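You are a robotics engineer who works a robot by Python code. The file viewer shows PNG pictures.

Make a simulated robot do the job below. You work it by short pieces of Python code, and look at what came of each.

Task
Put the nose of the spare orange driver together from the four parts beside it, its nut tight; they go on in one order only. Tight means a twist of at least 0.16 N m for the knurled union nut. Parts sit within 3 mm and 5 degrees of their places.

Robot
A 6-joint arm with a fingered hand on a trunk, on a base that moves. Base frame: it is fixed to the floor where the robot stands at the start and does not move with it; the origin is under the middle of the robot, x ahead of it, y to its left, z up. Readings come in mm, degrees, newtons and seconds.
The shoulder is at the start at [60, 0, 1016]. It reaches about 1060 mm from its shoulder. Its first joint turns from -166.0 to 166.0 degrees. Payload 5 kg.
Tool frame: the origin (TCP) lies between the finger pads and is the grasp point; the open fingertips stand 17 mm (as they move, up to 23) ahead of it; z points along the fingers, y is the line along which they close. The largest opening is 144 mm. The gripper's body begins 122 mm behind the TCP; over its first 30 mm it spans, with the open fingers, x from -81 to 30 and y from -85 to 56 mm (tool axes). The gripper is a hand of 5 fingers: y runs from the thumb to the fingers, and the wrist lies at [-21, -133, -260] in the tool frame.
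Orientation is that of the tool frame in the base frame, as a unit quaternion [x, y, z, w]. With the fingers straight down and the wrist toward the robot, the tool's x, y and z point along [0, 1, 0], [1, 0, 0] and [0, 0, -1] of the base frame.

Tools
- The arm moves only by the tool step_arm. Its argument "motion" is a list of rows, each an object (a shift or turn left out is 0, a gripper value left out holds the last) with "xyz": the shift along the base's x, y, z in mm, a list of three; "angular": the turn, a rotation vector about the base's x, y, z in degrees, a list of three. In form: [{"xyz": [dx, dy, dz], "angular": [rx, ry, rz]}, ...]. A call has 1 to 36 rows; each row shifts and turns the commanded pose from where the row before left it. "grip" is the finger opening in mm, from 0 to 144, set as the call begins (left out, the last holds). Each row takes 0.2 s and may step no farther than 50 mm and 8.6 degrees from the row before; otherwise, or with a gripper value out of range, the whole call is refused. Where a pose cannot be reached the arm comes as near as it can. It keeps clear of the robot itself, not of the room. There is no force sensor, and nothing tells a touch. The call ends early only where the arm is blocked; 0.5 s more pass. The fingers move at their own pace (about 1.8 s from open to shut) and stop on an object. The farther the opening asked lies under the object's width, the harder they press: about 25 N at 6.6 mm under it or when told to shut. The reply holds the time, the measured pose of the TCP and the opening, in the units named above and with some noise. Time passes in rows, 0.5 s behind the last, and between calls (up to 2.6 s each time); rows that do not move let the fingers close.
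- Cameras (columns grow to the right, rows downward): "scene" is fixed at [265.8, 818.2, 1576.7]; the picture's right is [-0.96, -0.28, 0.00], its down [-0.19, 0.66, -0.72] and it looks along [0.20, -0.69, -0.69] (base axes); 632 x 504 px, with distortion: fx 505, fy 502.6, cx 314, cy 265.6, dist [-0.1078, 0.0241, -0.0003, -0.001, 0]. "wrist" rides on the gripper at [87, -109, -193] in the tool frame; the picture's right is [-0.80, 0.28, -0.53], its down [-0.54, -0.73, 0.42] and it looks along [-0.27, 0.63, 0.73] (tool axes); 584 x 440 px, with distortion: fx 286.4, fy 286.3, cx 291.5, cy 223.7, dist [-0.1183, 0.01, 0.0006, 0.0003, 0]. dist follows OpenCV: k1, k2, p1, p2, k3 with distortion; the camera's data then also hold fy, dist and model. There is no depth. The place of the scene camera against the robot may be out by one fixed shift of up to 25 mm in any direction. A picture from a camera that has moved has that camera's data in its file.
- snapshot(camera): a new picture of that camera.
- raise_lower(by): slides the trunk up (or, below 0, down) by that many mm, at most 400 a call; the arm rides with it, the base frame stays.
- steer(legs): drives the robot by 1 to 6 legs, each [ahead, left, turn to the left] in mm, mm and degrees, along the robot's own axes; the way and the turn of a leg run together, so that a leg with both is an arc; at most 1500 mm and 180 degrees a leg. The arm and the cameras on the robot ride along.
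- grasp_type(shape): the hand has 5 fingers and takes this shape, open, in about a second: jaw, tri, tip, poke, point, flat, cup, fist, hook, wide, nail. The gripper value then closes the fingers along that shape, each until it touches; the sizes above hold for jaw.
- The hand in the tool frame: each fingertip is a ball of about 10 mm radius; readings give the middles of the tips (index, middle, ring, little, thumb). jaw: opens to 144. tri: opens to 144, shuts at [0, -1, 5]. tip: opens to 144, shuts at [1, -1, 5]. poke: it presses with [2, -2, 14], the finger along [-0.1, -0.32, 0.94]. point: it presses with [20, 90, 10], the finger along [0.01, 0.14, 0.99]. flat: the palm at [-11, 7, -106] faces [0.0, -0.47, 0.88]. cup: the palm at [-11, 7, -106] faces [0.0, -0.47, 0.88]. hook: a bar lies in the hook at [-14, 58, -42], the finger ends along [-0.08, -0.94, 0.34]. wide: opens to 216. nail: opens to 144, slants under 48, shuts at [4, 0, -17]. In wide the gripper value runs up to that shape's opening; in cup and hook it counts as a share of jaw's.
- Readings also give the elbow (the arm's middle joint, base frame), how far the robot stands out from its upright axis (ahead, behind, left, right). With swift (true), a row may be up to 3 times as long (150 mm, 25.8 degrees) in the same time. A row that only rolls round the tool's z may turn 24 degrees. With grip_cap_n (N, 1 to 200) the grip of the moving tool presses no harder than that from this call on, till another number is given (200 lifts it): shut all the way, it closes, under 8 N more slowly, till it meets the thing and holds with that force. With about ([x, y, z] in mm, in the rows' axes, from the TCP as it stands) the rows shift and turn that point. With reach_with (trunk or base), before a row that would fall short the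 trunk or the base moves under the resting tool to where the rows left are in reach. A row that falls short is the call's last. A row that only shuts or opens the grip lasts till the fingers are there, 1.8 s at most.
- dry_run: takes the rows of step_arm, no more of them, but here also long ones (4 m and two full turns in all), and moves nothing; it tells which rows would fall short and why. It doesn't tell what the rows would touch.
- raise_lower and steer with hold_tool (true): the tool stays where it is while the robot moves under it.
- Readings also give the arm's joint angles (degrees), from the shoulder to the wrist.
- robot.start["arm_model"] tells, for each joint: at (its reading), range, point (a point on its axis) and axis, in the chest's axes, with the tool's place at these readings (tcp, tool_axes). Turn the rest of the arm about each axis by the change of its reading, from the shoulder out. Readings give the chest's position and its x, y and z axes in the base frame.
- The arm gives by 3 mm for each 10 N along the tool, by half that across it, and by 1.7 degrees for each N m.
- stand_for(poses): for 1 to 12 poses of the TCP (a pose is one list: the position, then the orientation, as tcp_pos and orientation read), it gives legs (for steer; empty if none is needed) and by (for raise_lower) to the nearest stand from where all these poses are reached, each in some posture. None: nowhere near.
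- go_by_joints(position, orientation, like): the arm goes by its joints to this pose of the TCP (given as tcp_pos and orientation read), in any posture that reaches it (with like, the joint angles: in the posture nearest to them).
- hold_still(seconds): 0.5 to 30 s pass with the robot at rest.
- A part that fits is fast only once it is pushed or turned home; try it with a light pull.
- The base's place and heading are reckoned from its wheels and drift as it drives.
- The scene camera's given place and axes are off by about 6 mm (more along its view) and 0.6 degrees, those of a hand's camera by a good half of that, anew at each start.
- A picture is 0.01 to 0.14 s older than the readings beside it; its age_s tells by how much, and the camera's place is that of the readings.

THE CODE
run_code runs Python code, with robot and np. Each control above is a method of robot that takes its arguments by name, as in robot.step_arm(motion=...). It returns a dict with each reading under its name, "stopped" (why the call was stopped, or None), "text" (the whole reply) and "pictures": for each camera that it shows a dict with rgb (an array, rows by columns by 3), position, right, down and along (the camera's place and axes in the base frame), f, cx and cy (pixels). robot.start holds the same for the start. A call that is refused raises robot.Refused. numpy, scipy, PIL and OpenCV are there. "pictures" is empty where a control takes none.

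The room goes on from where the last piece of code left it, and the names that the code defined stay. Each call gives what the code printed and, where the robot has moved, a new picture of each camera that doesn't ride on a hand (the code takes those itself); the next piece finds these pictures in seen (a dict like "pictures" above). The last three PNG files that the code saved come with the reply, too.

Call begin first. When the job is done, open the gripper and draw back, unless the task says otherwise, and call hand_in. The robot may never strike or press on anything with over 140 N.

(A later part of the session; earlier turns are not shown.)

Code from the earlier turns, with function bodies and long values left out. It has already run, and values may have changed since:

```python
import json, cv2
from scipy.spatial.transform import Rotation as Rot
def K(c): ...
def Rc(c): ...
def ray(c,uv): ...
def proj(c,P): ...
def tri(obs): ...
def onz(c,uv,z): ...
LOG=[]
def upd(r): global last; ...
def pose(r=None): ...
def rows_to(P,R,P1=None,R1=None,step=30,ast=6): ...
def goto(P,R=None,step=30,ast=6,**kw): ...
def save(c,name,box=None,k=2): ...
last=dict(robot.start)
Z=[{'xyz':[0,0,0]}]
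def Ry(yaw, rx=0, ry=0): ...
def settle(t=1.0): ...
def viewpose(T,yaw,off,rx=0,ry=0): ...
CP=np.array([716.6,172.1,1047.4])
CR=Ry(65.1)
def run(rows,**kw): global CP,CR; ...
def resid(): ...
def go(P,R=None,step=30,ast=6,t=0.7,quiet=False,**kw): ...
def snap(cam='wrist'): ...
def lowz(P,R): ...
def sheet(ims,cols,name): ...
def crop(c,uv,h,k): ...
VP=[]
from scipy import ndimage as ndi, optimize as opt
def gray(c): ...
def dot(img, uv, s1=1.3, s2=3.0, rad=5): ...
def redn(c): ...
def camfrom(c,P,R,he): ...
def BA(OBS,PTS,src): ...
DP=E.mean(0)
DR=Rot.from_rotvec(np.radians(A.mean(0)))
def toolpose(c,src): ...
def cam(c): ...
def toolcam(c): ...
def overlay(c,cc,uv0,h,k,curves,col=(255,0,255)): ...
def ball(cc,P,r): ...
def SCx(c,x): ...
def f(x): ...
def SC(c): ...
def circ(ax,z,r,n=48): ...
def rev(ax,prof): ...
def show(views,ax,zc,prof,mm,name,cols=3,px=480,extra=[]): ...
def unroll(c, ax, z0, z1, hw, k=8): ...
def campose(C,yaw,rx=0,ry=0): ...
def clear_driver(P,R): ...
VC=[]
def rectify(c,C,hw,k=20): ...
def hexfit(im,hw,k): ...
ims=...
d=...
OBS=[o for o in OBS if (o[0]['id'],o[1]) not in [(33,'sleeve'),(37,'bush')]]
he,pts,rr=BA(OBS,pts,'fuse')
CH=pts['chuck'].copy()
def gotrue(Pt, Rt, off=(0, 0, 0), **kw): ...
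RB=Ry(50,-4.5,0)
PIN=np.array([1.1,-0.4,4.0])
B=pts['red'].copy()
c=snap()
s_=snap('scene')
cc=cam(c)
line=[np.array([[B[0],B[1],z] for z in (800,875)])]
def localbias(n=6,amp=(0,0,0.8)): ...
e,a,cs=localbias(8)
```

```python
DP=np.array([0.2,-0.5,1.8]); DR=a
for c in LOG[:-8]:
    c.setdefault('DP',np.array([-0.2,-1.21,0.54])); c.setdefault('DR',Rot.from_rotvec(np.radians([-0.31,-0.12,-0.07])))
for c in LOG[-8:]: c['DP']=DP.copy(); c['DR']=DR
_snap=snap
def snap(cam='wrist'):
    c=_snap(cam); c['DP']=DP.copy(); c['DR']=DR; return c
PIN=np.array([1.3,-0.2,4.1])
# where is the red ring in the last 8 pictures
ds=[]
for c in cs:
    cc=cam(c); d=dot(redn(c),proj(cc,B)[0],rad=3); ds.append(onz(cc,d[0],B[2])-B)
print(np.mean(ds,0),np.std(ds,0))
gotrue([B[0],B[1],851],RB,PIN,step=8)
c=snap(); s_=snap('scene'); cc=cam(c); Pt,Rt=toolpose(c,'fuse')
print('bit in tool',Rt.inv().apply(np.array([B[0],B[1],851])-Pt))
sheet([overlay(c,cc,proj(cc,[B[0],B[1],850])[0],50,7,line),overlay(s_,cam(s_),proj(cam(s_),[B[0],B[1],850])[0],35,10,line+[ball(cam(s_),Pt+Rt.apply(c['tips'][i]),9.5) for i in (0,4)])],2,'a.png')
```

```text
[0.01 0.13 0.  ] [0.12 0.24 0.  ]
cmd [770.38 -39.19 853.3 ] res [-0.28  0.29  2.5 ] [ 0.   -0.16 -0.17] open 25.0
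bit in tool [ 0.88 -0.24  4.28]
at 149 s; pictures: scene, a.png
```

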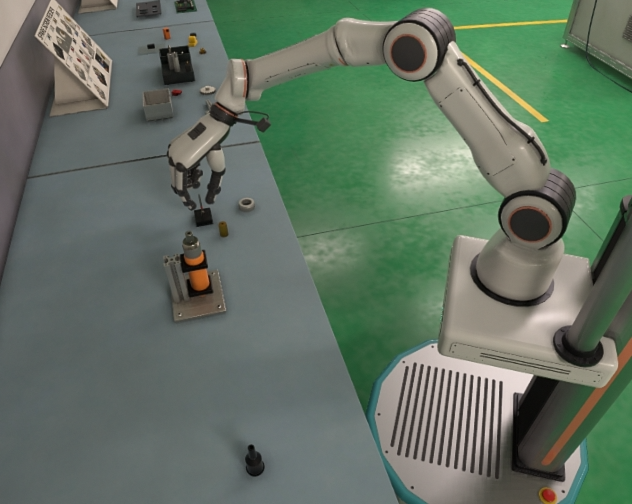

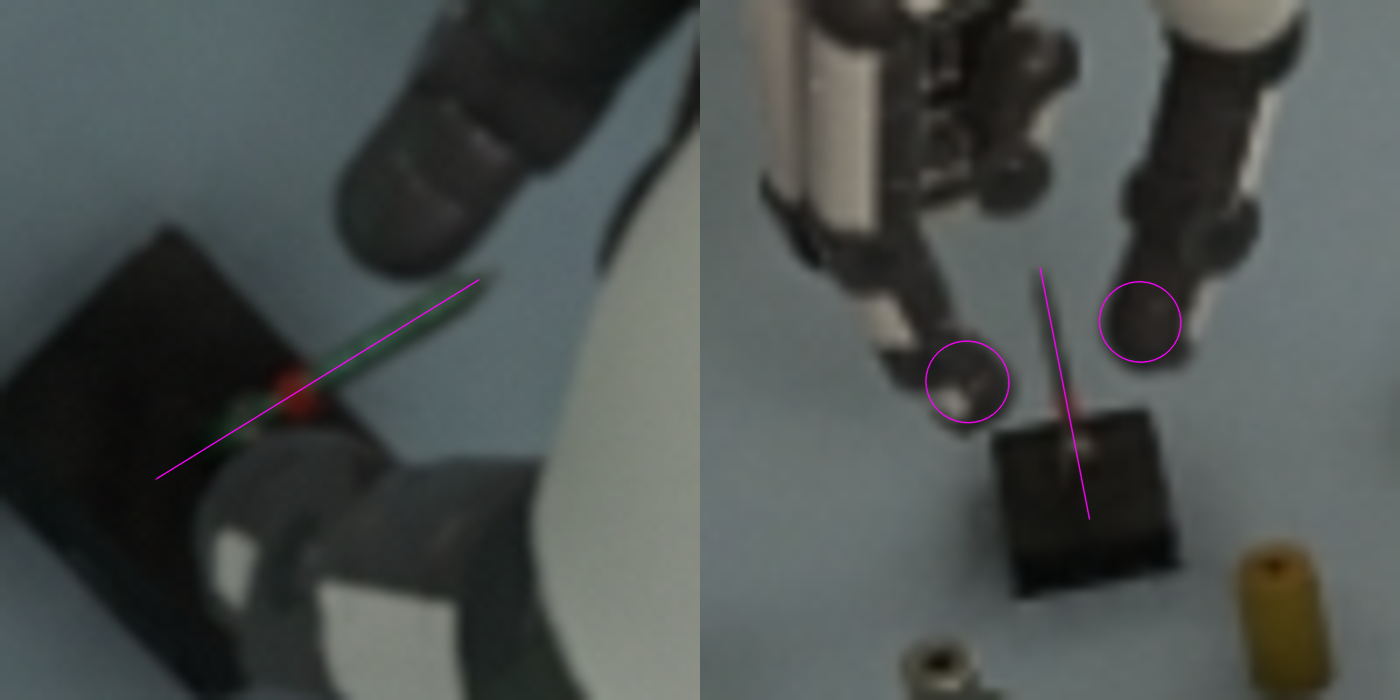

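```python
pre=c
run(Z*2,grip=12,grip_cap_n=10)
r=run(Z*6,grip=0,grip_cap_n=10); t=np.array(r['fingertips']); print(r['opening'],t[0],t[4],np.linalg.norm(t[0]-t[4]).round(1),resid())
def look(Pc,curves,h1=50,h2=35,name='a.png',balls=False):
    c=snap(); s_=snap('scene'); cc=cam(c); Pt,Rt=toolpose(c,'fuse')
    bl=[ball(cam(s_),Pt+Rt.apply(c['tips'][i]),9.5) for i in (0,4)] if balls else []
    ims=[]
    for x,h,ex in ((c,h1,[]),(s_,h2,bl)):
        k=int(np.ceil(350/h)); ims.append(cv2.resize(overlay(x,cam(x),proj(cam(x),Pc)[0],h,k,curves+ex),(700,700),interpolation=cv2.INTER_AREA))
    sheet(ims,2,name); return c,s_
c,s_=look([B[0],B[1],850],line)
```

```text
3.4 [3.1 9.3 5.4] [ -0.4 -10.9   4.3] 20.5 (array([-0.28, -0.01,  2.4 ]), array([ 0.  , -0.16, -0.17]))
at 152 s; pictures: scene, a.png
```

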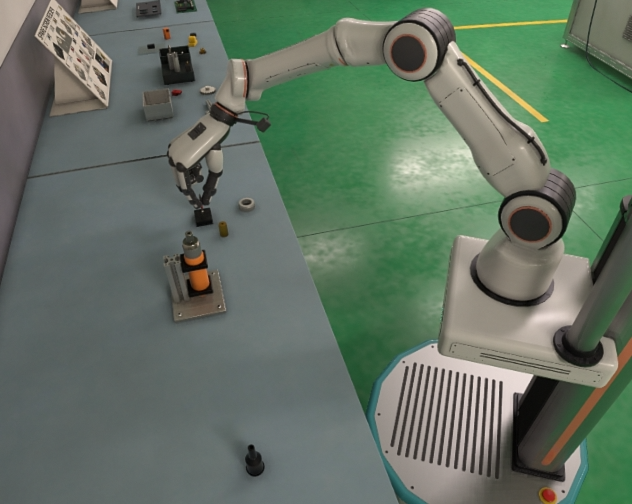

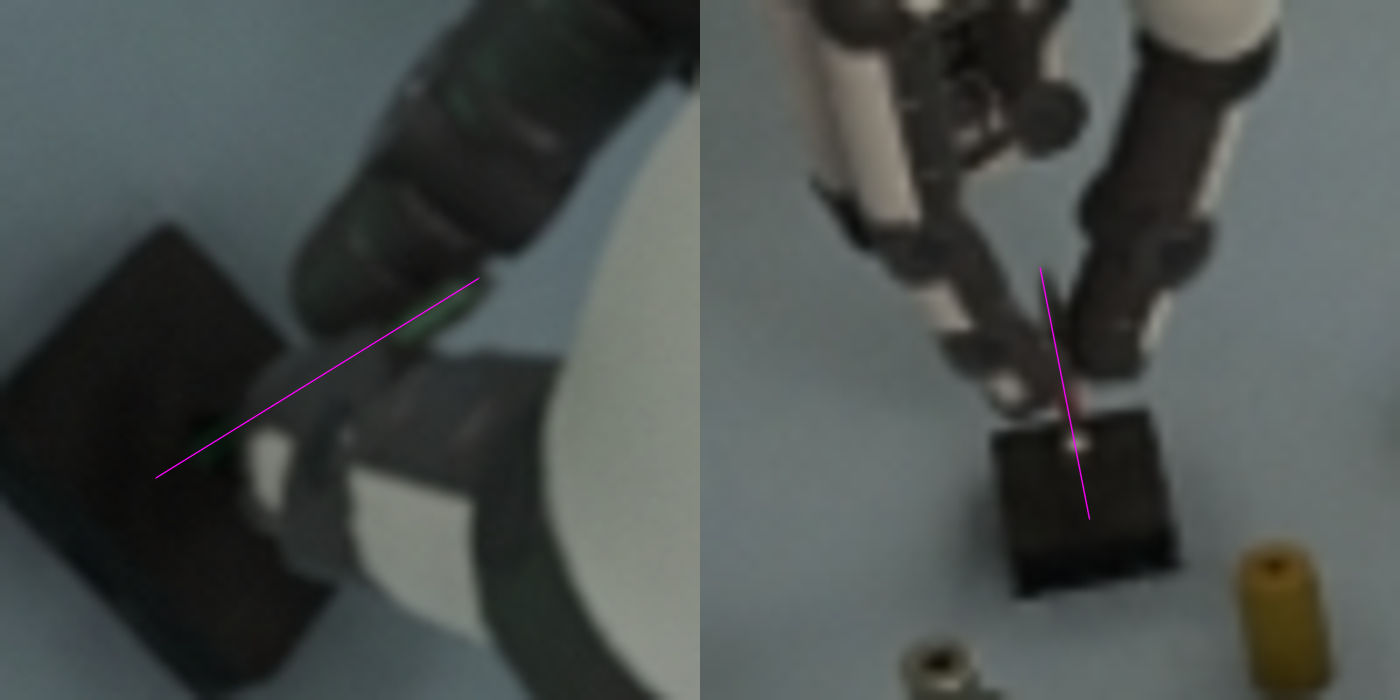

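```python
go(CP+[0,0,8],step=2)
c1,s1=look([B[0],B[1],850],[],name='a.png')
go(CP+[0,0,22],step=4)
c2,s2=look([B[0],B[1],865],[np.array([[B[0],B[1],z] for z in (905,915)]),np.array([[B[0],B[1],z] for z in (815,825)])],name='b.png')
print(last['fingertips'])
```

```text
cmd [770.38 -39.19 861.3 ] res [-0.68 -1.01  2.3 ] [ 0.   -0.16 -0.17] open 3.4
cmd [770.38 -39.19 883.3 ] res [-0.58  0.19  0.9 ] [ 0.   -0.16 -0.17] open 2.2
[[1.4, 10.2, 6.2], [-12.5, -2.6, -84.1], [-36.1, -5.6, -93.6], [-52.3, -7.2, -100.8], [1.0, -10.8, 3.6]]
at 156 s; pictures: scene, a.png, b.png
```

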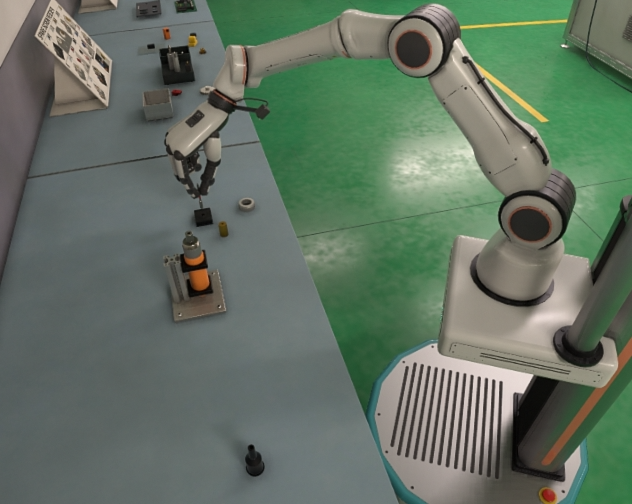

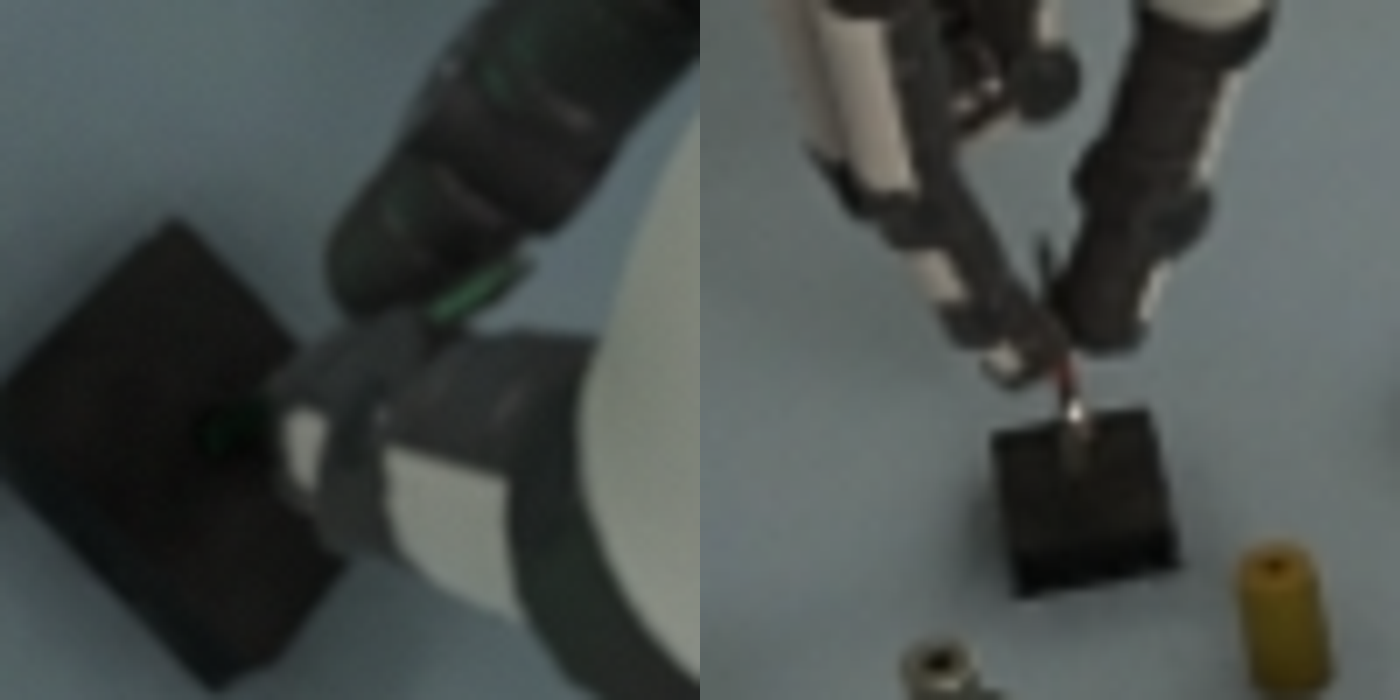

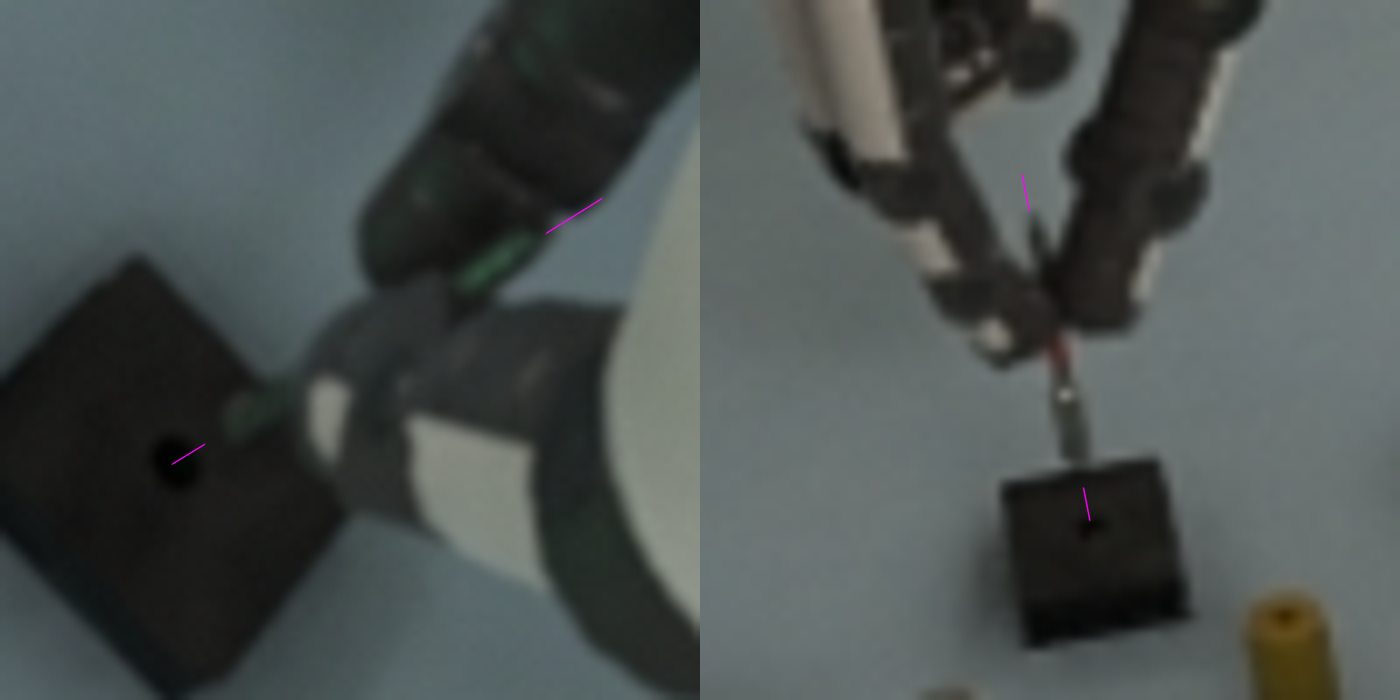

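```python
go(CP+[0,0,200],step=15)
gotrue([CH[0]+45,CH[1]-55,1075],RB,PIN,step=15)
def unroll2(c,P0,z0,z1,hw,k=12,gain=1.5):
    im=unroll(c,P0,z0,z1,hw,k); return np.clip(im*gain,0,255).astype(np.uint8)
def latdir(c,ax):
    d=np.array([ax[0],ax[1],0])-cam(c)['position']; d[2]=0; d/=np.linalg.norm(d); return np.array([d[1],-d[0],0])
c=snap(); s_=snap('scene'); Pt,Rt=toolpose(c,'fuse'); Pp=Pt+Rt.apply(PIN); print(Pp,latdir(c,Pp),latdir(s_,Pp))
Pt2,Rt2=toolpose(c2,'fuse'); Pp2=Pt2+Rt2.apply(PIN); print(Pp2)
sheet([unroll2(x,P_,P_[2]-62,P_[2]+32,15,10) for x,P_ in((c,Pp),(s_,Pp),(c2,Pp2),(s2,Pp2))],4,'a.png')
```

```text
cmd [ 770.38  -39.19 1083.3 ] res [ 0.02 -0.31  2.  ] [ 0.   -0.16 -0.17] open 0.9
cmd [ 711.07  134.62 1077.3 ] res [-1.67 -0.42  1.  ] [-0.14 -0.23 -0.18] open 0.9
[ 709.58  134.92 1074.63] [ 0.27 -0.96  0.  ] [-0.82 -0.57  0.  ]
[769.24 -38.68 880.47]
at 165 s; pictures: scene, a.png
```

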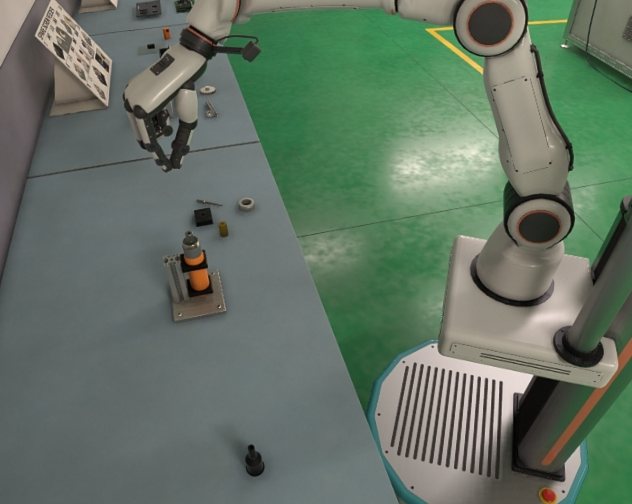

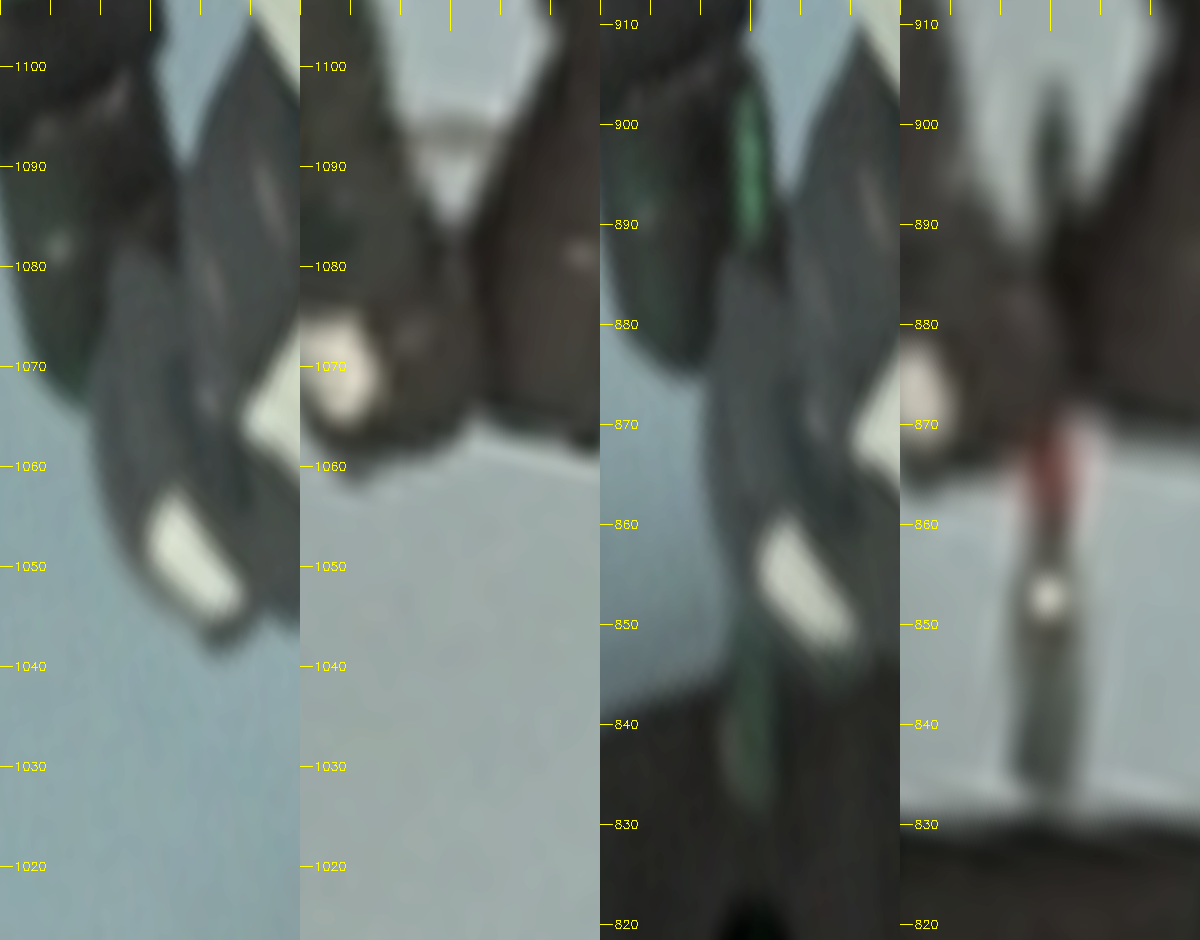

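```python
run(Z*3,grip=60)
VB=[]
T=np.array([790,-90,802.])
for yaw,off in [(50,[60,20,160]),(50,[60,30,100]),(0,[70,30,100])]:
    P,R=viewpose(T,yaw,off); 
    if not VB: go([760,-100,1070],R)
    go(P,R); VB.append(snap())
s_=snap('scene')
ims=[np.clip(rectify(x,np.array([770,-70,802.]),100,3)*1.5,0,255).astype(np.uint8) for x in VB+[s_]]
sheet(ims,2,'a.png')
```

```text
cmd [ 760. -100. 1070.] res [-1.2  0.5  1.3] [ 0.28 -0.23  0.12] open 58.0
cmd [ 823.11 -143.89  962.  ] res [ 0.19 -0.31  2.3 ] [ 0.28 -0.23  0.12] open 58.0
cmd [ 816.68 -151.55  902.  ] res [0.22 1.25 0.9 ] [ 0.28 -0.23  0.12] open 58.0
cmd [ 760. -160.  902.] res [ 0.2 -0.1  0.8] [-0.24 -0.4   0.08] open 58.0
at 177 s; pictures: scene, a.png
```

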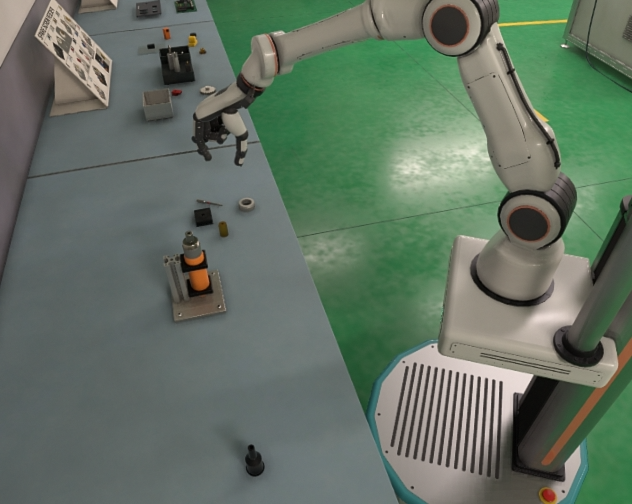

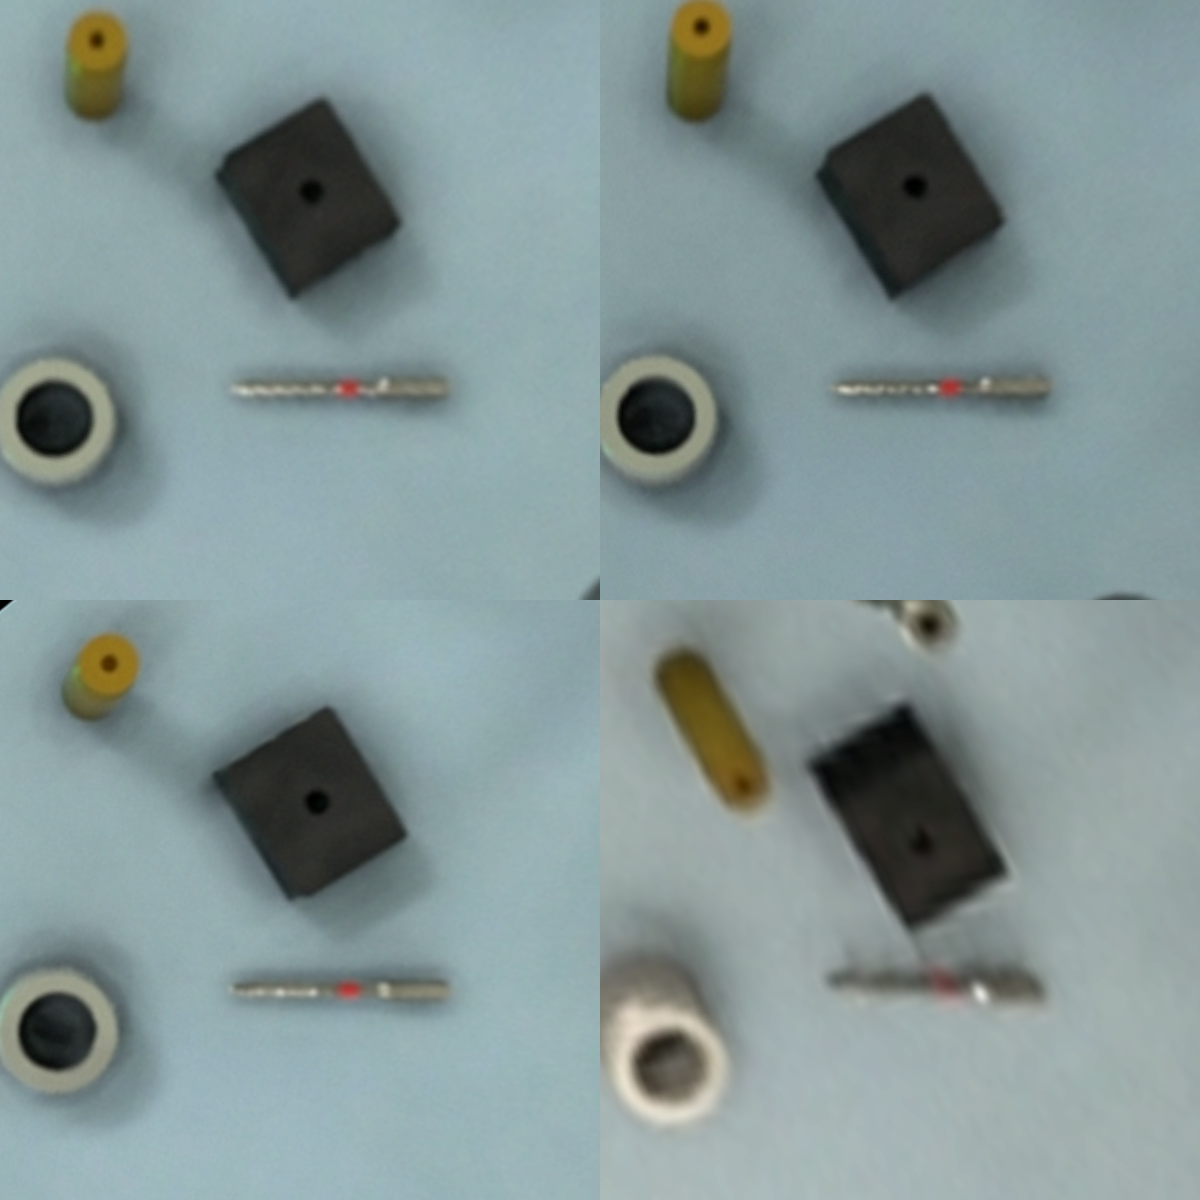

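```python
SCam=cam(s_)
def showpose(uv,dist,roll=0):
    o,d=ray(SCam,uv); x=-d; z=np.array([0,0,-1.]); z-=x*(z@x); z/=np.linalg.norm(z); y=np.cross(z,x)
    R=Rot.from_matrix(np.c_[x,y,z])*Rot.from_rotvec(np.radians([0,0,roll])); return o+d*dist,R
go([700,-50,1100],Ry(20))
go([520,300,1200],Ry(20))
for uv,ds in [((200,300),330),((200,300),280),((250,330),280)]:
    P,R=showpose(uv,ds); print(P,R.as_matrix(),robot.dry_run(motion=rows_to(P,R,CP,CR))['text'][:300])
```

```text
cmd [ 700.  -50. 1100.] res [ 0.7 -0.3  0.6] [ 0.02 -0.57 -0.21] open 58.0
cmd [ 520.  300. 1200.] res [-1.  -1.4  1.7] [-0.08 -0.51 -0.21] open 58.0
[ 382.39  611.72 1323.51] [[-0.39  0.82 -0.42]
 [ 0.56  0.57  0.6 ]
 [ 0.73  0.   -0.69]] every row is in reach
fingertips at the last pose, as now bent (base frame): [[411.0, 638.0, 1320.0], [409.0, 561.0, 1361.0], [419.0, 539.0, 1353.0], [427.0, 523.0, 1348.0], [345.0, 591.0, 1321.0]]
[ 362.79  639.89 1359.87] [[-0.39  0.82 -0.42]
 [ 0.56  0.57  0.6 ]
 [ 0.73  0.   -0.69]] every row is in reach
fingertips at the last pose, as now bent (base frame): [[393.0, 666.0, 1356.0], [390.0, 589.0, 1397.0], [400.0, 567.0, 1389.0], [408.0, 551.0, 1384.0], [326.0, 619.0, 1357.0]]
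[ 334.49  641.7  1345.68] [[-0.29  0.89 -0.36]
 [ 0.56  0.46  0.69]
 [ 0.78  0.   -0.63]] every row is in reach
fingertips at the last pose, as now bent (base frame): [[366.0, 664.0, 1343.0], [355.0, 585.0, 1378.0], [362.0, 562.0, 1369.0], [368.0, 546.0, 1362.0], [294.0, 626.0, 1343.0]]
at 184 s; pictures: scene
```

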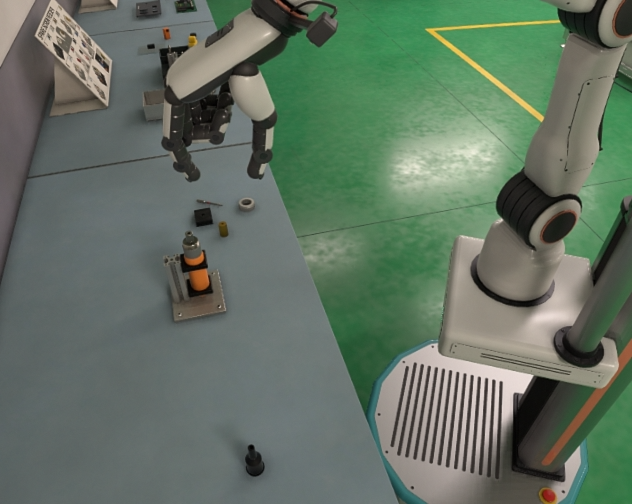

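```python
P,R=showpose((200,300),260); go(P,R)
upd(robot.grasp_type(shape='nail'))
ims=[];imw=[];NL=[]
for g_ in (48,30,16,8,4,0):
    r=run(Z*3,grip=g_,grip_cap_n=5); t=np.array(r['fingertips']); print(g_,r['opening'],t[0],t[4],t[1])
    s_=snap('scene'); c=snap(); NL.append((s_,c)); Pt,Rt=toolpose(c,'fuse'); cc=cam(s_)
    ims.append(overlay(s_,cc,proj(cc,Pt+Rt.apply([0,0,-20]))[0],120,2,[(Pt+Rt.apply(t[i]))[None] for i in (0,4)]+[Pt[None]]))
    imw.append(crop(c,(300,265),60,4))
sheet(ims,3,'a.png'); sheet(imw,3,'b.png')
```

```text
cmd [ 354.96  651.16 1374.42] res [-0.46 -0.46  0.68] [ 0.25 -0.13 -0.07] open 58.0
48 45.2 [  1.9  34.2 -16.5] [  1.8 -35.3 -18.5] [-13.4  -6.6 -67.4]
30 30.1 [  3.5  24.9 -16.1] [  3. -27. -18.] [-13.4  -6.6 -67.4]
16 16.8 [  3.6  18.7 -16. ] [  2.8 -18.3 -18.3] [-12.2  -6.6 -67. ]
8 8.5 [  4.3  15.  -16. ] [  3.3 -16.1 -17.3] [-12.2  -6.6 -67. ]
4 4.1 [  5.8  13.2 -15.1] [  3.  -14.2 -17.7] [-12.3  -5.1 -68.6]
0 0.0 [  5.    7.9 -16.1] [  2.7  -9.6 -17.5] [-12.2  -6.6 -77.4]
at 199 s; pictures: scene, a.png, b.png
```

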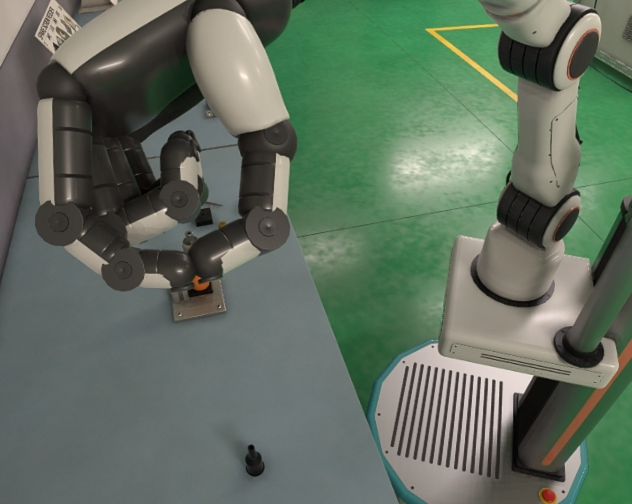

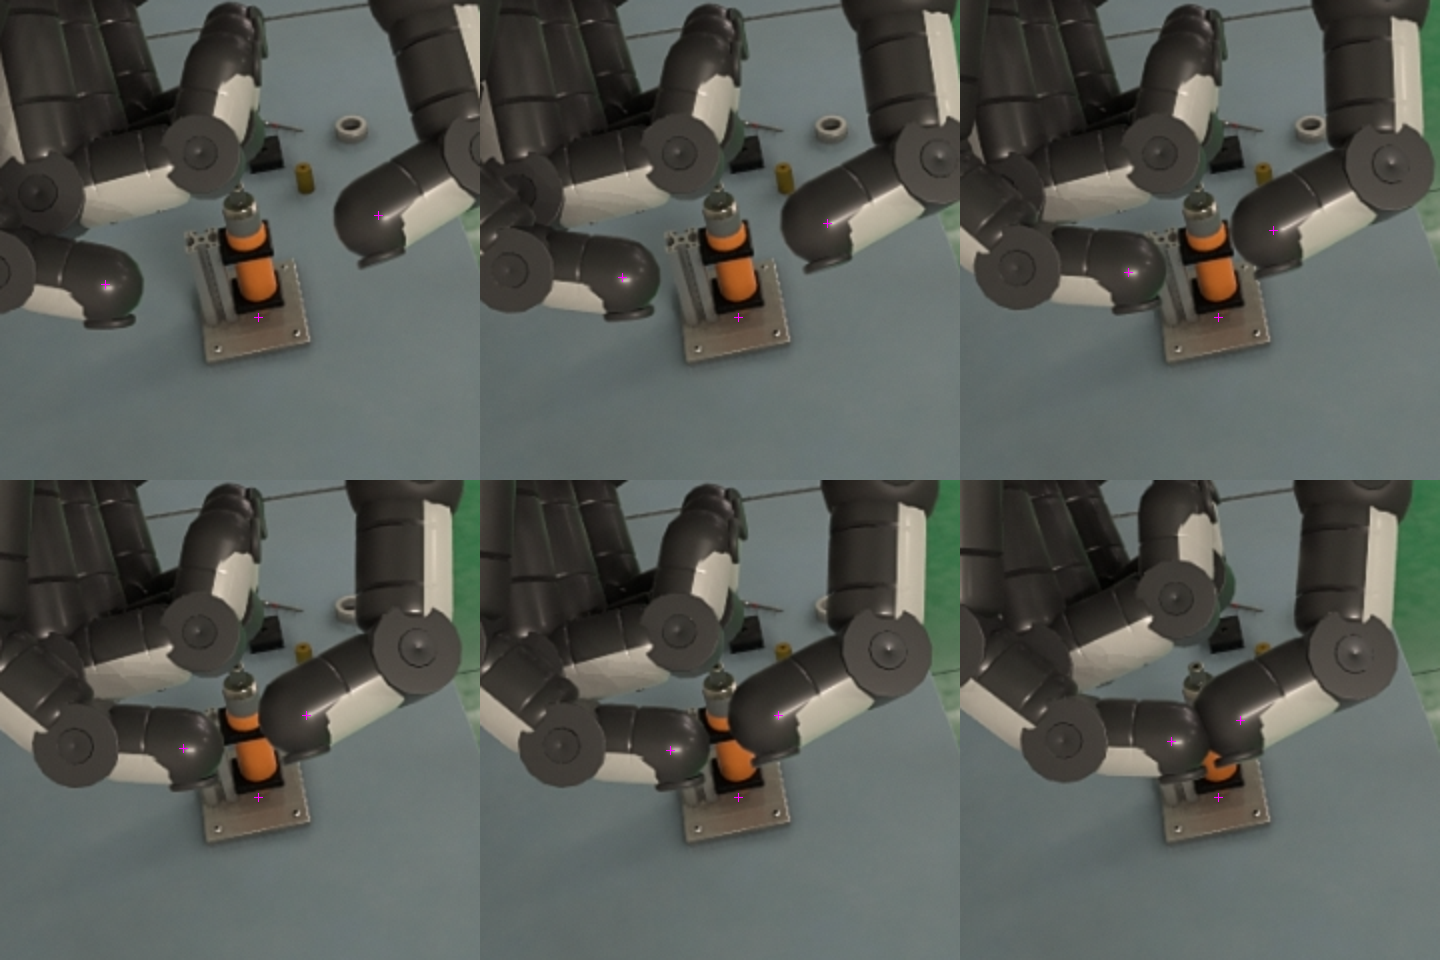

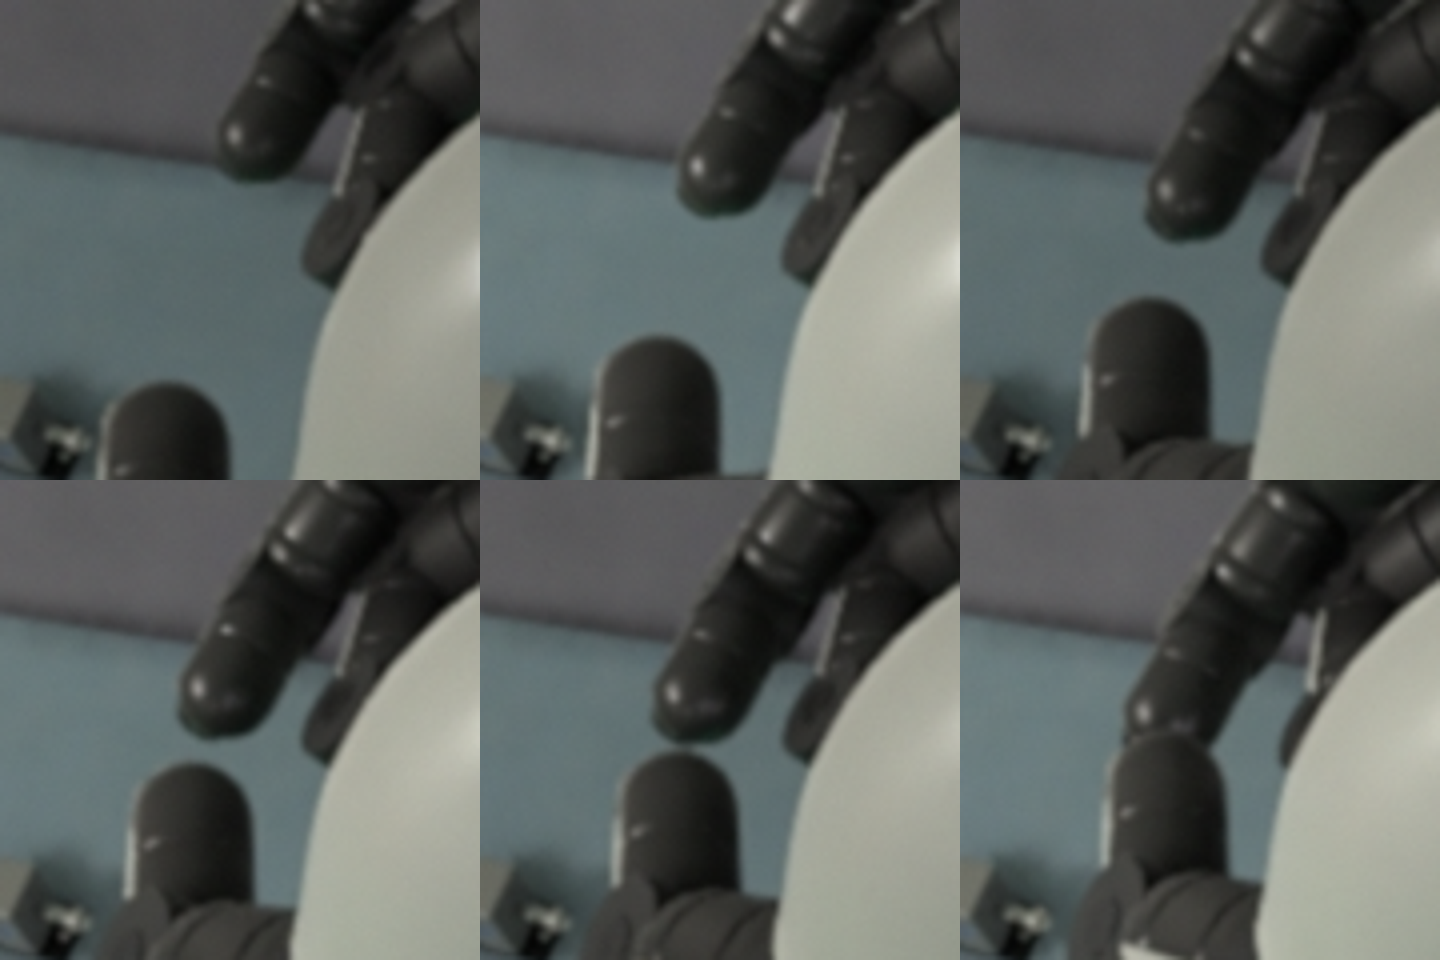

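```python
def toolplane(s_,c,org,ex,ey,hw,k=15):
    Pt,Rt=toolpose(c,'fuse'); cc=cam(s_)
    xs=np.arange(-hw,hw,1/k)+0.5/k; X,Y=np.meshgrid(xs,xs)
    P=Pt+Rt.apply(np.array(org)+X.reshape(-1,1)*np.array(ex)+Y.reshape(-1,1)*np.array(ey))
    uv=proj(cc,P).reshape(*X.shape,2).astype(np.float32)
    im=np.clip(cv2.remap(s_['rgb'],uv[...,0],uv[...,1],cv2.INTER_CUBIC)*1.7,0,255).astype(np.uint8)
    for i in range(-int(hw/5)*5,int(hw),5):
        q=int((i+hw)*k); L=24 if i==0 else 10
        cv2.line(im,(q,0),(q,L),(255,255,0)); cv2.line(im,(0,q),(L,q),(255,255,0))
    return im
ims=[toolplane(*NL[i],[4,0,-10],[0,-1,0],[0,0,1],22) for i in (3,5)]
r=run(Z*4,grip=0,grip_cap_n=20); t=np.array(r['fingertips']); print(r['opening'],t[0],t[4])
ims.append(toolplane(snap('scene'),snap(),[4,0,-10],[0,-1,0],[0,0,1],22))
run(Z*3,grip=8,grip_cap_n=5)
P,R=showpose((200,300),260); R2=R*Rot.from_rotvec(np.radians([0,55,0]))
print(R2.as_matrix(),robot.dry_run(motion=rows_to(P,R2,CP,CR))['text'][:200])
go(P,R2)
ims.append(toolplane(snap('scene'),snap(),[4,0,-6],[0,-1,0],[-1,0,0],22))
sheet(ims,2,'a.png')
```

```text
0.0 [  4.7   7.4 -16.4] [  2.2  -7.7 -18.2]
[[ 0.12  0.82 -0.56]
 [-0.17  0.57  0.8 ]
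 [ 0.98  0.    0.2 ]] every row is in reach
fingertips at the last pose, as now bent (base frame): [[375.0, 645.0, 1376.0], [386.0, 596.0, 1349.0], [385.0, 587.0, 1325.0], [387.0, 581.0, 1307.0], [352.0, 627.0, 1374.0]]
cmd [ 354.96  651.16 1374.42] res [-0.76  0.54 -0.52] [ 0.06  0.05 -0.13] open 8.4
at 204 s; pictures: scene, a.png
```

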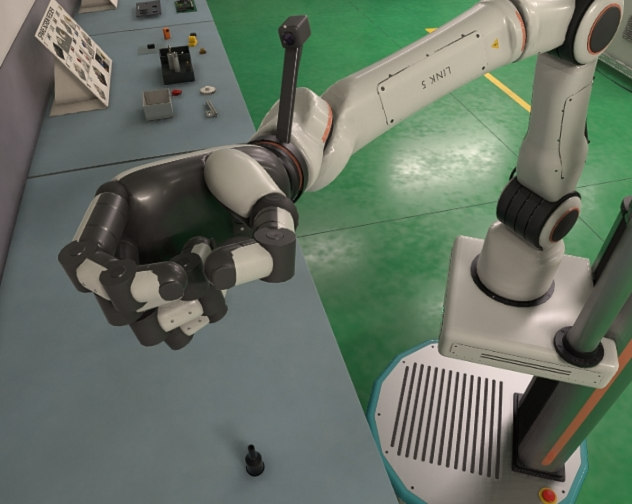

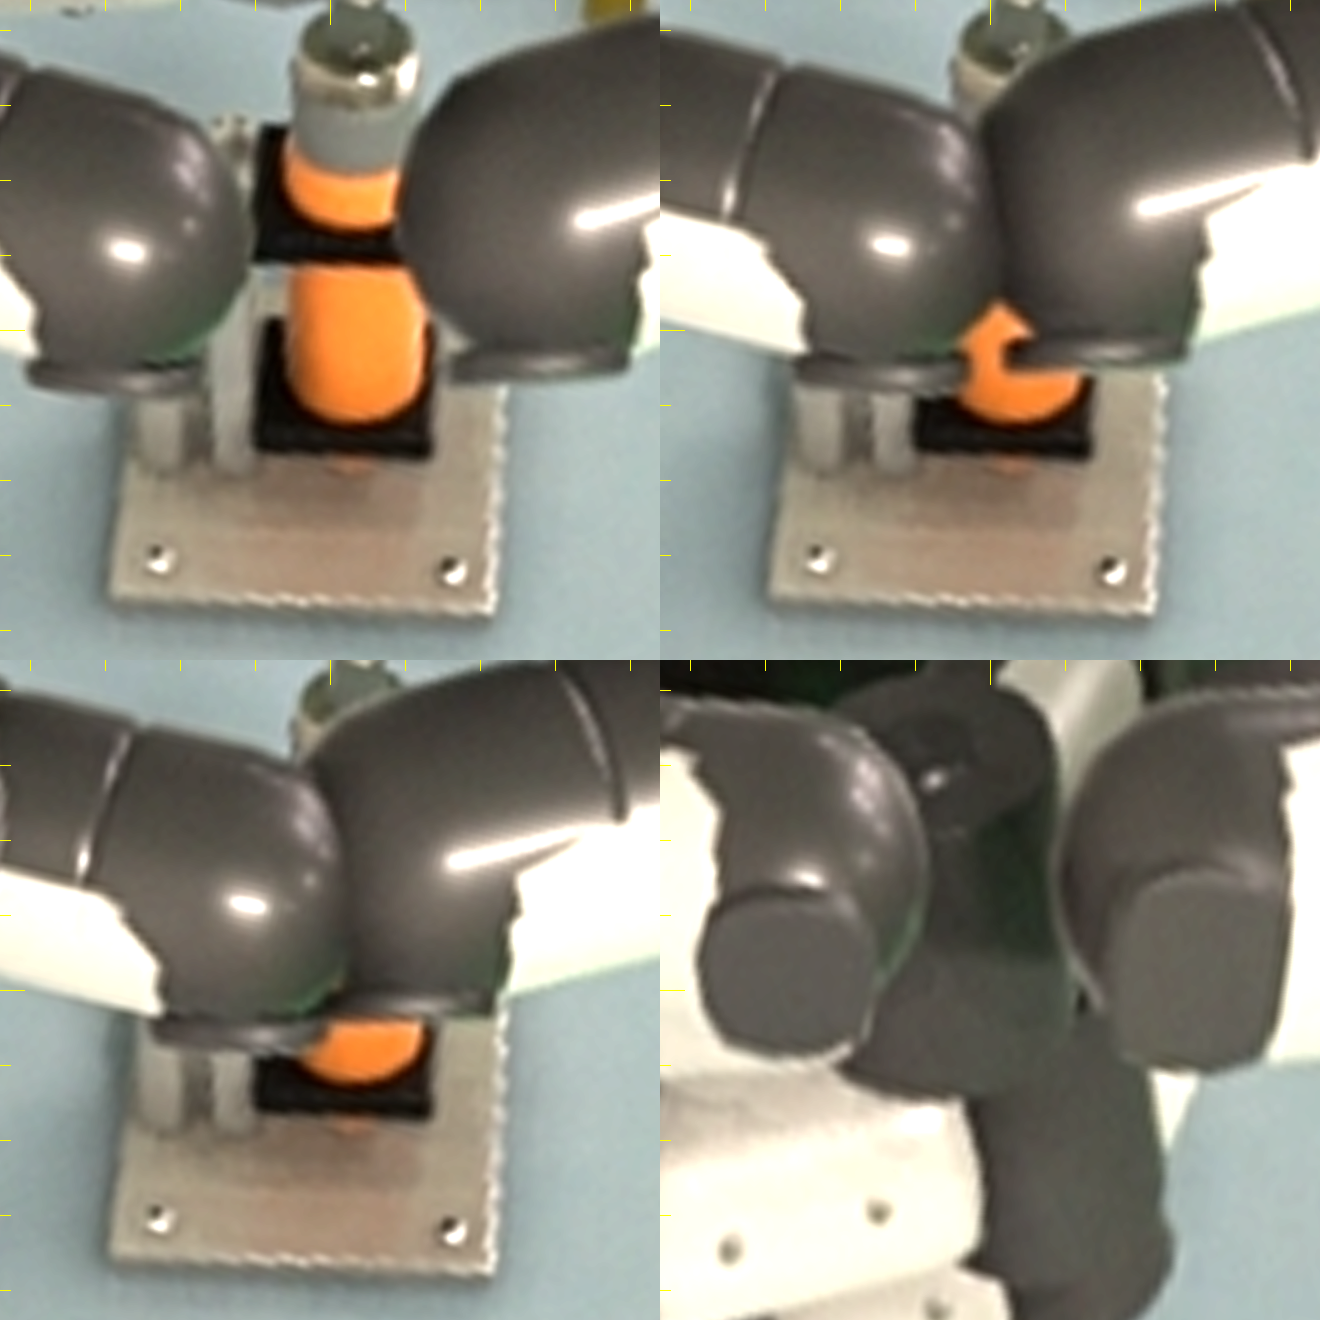

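```python
AM=robot.start['arm_model']; JI=[0,1,3,4,5,6]
LIM=np.array(AM['range'])[JI]
def FK(q,chest=np.array([0.5,-0.9,1016.]),pts_=False):
    R=Rot.identity(); t=np.zeros(3); js=[]
    for k,i in enumerate(JI):
        p_=np.array(AM['point'][i]); js.append(R.apply(p_)+t+chest); Ri=Rot.from_rotvec(np.radians(q[k]-AM['at'][i])*np.array(AM['axis'][i]))
        t=t+R.apply(p_-Ri.apply(p_)); R=R*Ri
    out=(R.apply(AM['tcp'])+t+chest,R*Rot.from_matrix(np.array(AM['tool_axes']).T))
    return out+(np.array(js),) if pts_ else out
def qnow(): return np.array(last['joint angles'])[JI]
print(FK(qnow())[0],last['tcp_pos'])
def IK(P,R,q0,chest=np.array([0.5,-0.9,1016.])):
    def f(q):
        p_,R_=FK(q,chest); return np.r_[p_-P,(R_*R.inv()).as_rotvec()*300]
    s=opt.least_squares(f,np.clip(q0,LIM[:,0]+.1,LIM[:,1]-.1),bounds=(LIM[:,0],LIM[:,1]),max_nfev=40); return s.x,np.linalg.norm(s.fun)
rng=np.random.default_rng(0)
def allIK(P,R,chest=np.array([0.5,-0.9,1016.]),n=10):
    S=[]
    for i in range(n):
        q0=np.r_[-np.degrees(np.arctan2(P[1],P[0])),20,80,rng.uniform(-150,150,3)]
        q,e=IK(P,R,q0,chest)
        if e<1 and not any(np.abs(q-s).max()<3 for s in S): S.append(q)
    return S
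def Rh(phi,down=True):
    z=np.array([np.cos(np.radians(phi)),np.sin(np.radians(phi)),0]); x=np.array([0,0,-1. if down else 1.]); return Rot.from_matrix(np.c_[x,np.cross(z,x),z])
import time; t0=time.time()
for yaw in (-90,90): print('pick',yaw,[q.round() for q in allIK(np.array([776,-100,795.]),Ry(yaw))])
for phi in (-58.5,1.5,61.5,121.5):
    for dn in (True,False): print(phi,dn,[q.round() for q in allIK(CH+[0,0,44],Rh(phi,dn))])
print(time.time()-t0)
```

```text
[ 353.24  646.6  1377.05] [354.2, 651.7, 1373.9]
pick -90 [array([ -3.,  54.,  62., -64.,  85.,  83.])]
pick 90 []
-58.5 True [array([ -44.,   27.,  112.,   97.,  -88., -103.]), array([ -44.,   27.,  112., -135.,   88.,   25.])]
-58.5 False []
1.5 True [array([ -8.,  10., 138., -14., -73., -52.]), array([ -8.,  10., 138., 125.,  73.,  87.])]
1.5 False [array([ -43.,   29.,  117., -131.,  101., -155.]), array([ -43.,   29.,  117.,  111., -101.,   87.])]
61.5 True [array([  10.,   41.,   88.,  -54., -131.,    8.]), array([ 10.,  41.,  88.,  31., 131.,  92.])]
61.5 False [array([ -4.,  18., 135.,  -1., -77., 122.]), array([  -4.,   18.,  135.,  136.,   77., -102.])]
121.5 True []
121.5 False [array([  9.,  49.,  80.,  50., 113., -76.])]
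8.080092191696167
at 204 s; pictures: none, as the robot has not moved
```

```python
def path_ok(P,R):
    t=robot.dry_run(motion=rows_to(P,R,CP,CR,step=60,ast=8)[:36])['text']
    if not t.startswith('every'): print(t[:400]); return False
    return True
def gochk(P,R,**kw):
    assert path_ok(P,R); go(P,R,**kw); print('   q',qnow())
upd(robot.grasp_type(shape='tip')); run(Z*2,grip=60,grip_cap_n=20)
gochk([520,300,1200],Ry(20))
gochk([700,-50,1100],Ry(-20))
gochk([790,-120,1000],Ry(-90,-5))
t=np.array(last['fingertips']); TH=t[4].copy(); print(t)
RPU=Ry(-90,-5)
gotrue([792,-82,850],RPU,TH,step=20)
e,a,cs=localbias(6)
c,s_=look([785,-100,805],[np.array([[747.3,-99.6,801.5],[820.3,-99.6,803.2]])],h1=70)
```

```text
cmd [ 520.  300. 1200.] res [-1.6 -1.3  1.1] [ 0.06 -0.32  0.11] open 58.9
   q [-34.4  -5.   88.1 -29.8  71.4  -3.4]
cmd [ 700.  -50. 1100.] res [ 0.1 -0.5  1.2] [-0.08 -0.48  0.3 ] open 58.9
   q [  2.9   8.9  86.4 -28.7  57.5   7. ]
cmd [ 790. -120. 1000.] res [-0.9  0.3  1.3] [-0.04 -0.11  0.12] open 58.9
   q [ -2.8  50.   40.2 -78.3 111.6  55.9]
[[ -0.6  40.5   5.9]
 [-12.9  -5.9 -67.1]
 [-35.5  -9.6 -78.5]
 [-51.8 -12.1 -88.6]
 [ -0.1 -40.9   5.6]]
cmd [ 791.9  -121.76  857.34] res [1.1  0.76 1.96] [-0.26  0.02  0.08] open 58.9
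bias [0.33 0.82 1.5 ] sd [0.69 0.32 0.37] ang [-0.27 -0.04 -0.11] [0.02 0.02 0.03] read [0.8  0.61 1.47] cam [-0.13  1.04  1.54]
at 226 s; pictures: scene, a.png
```

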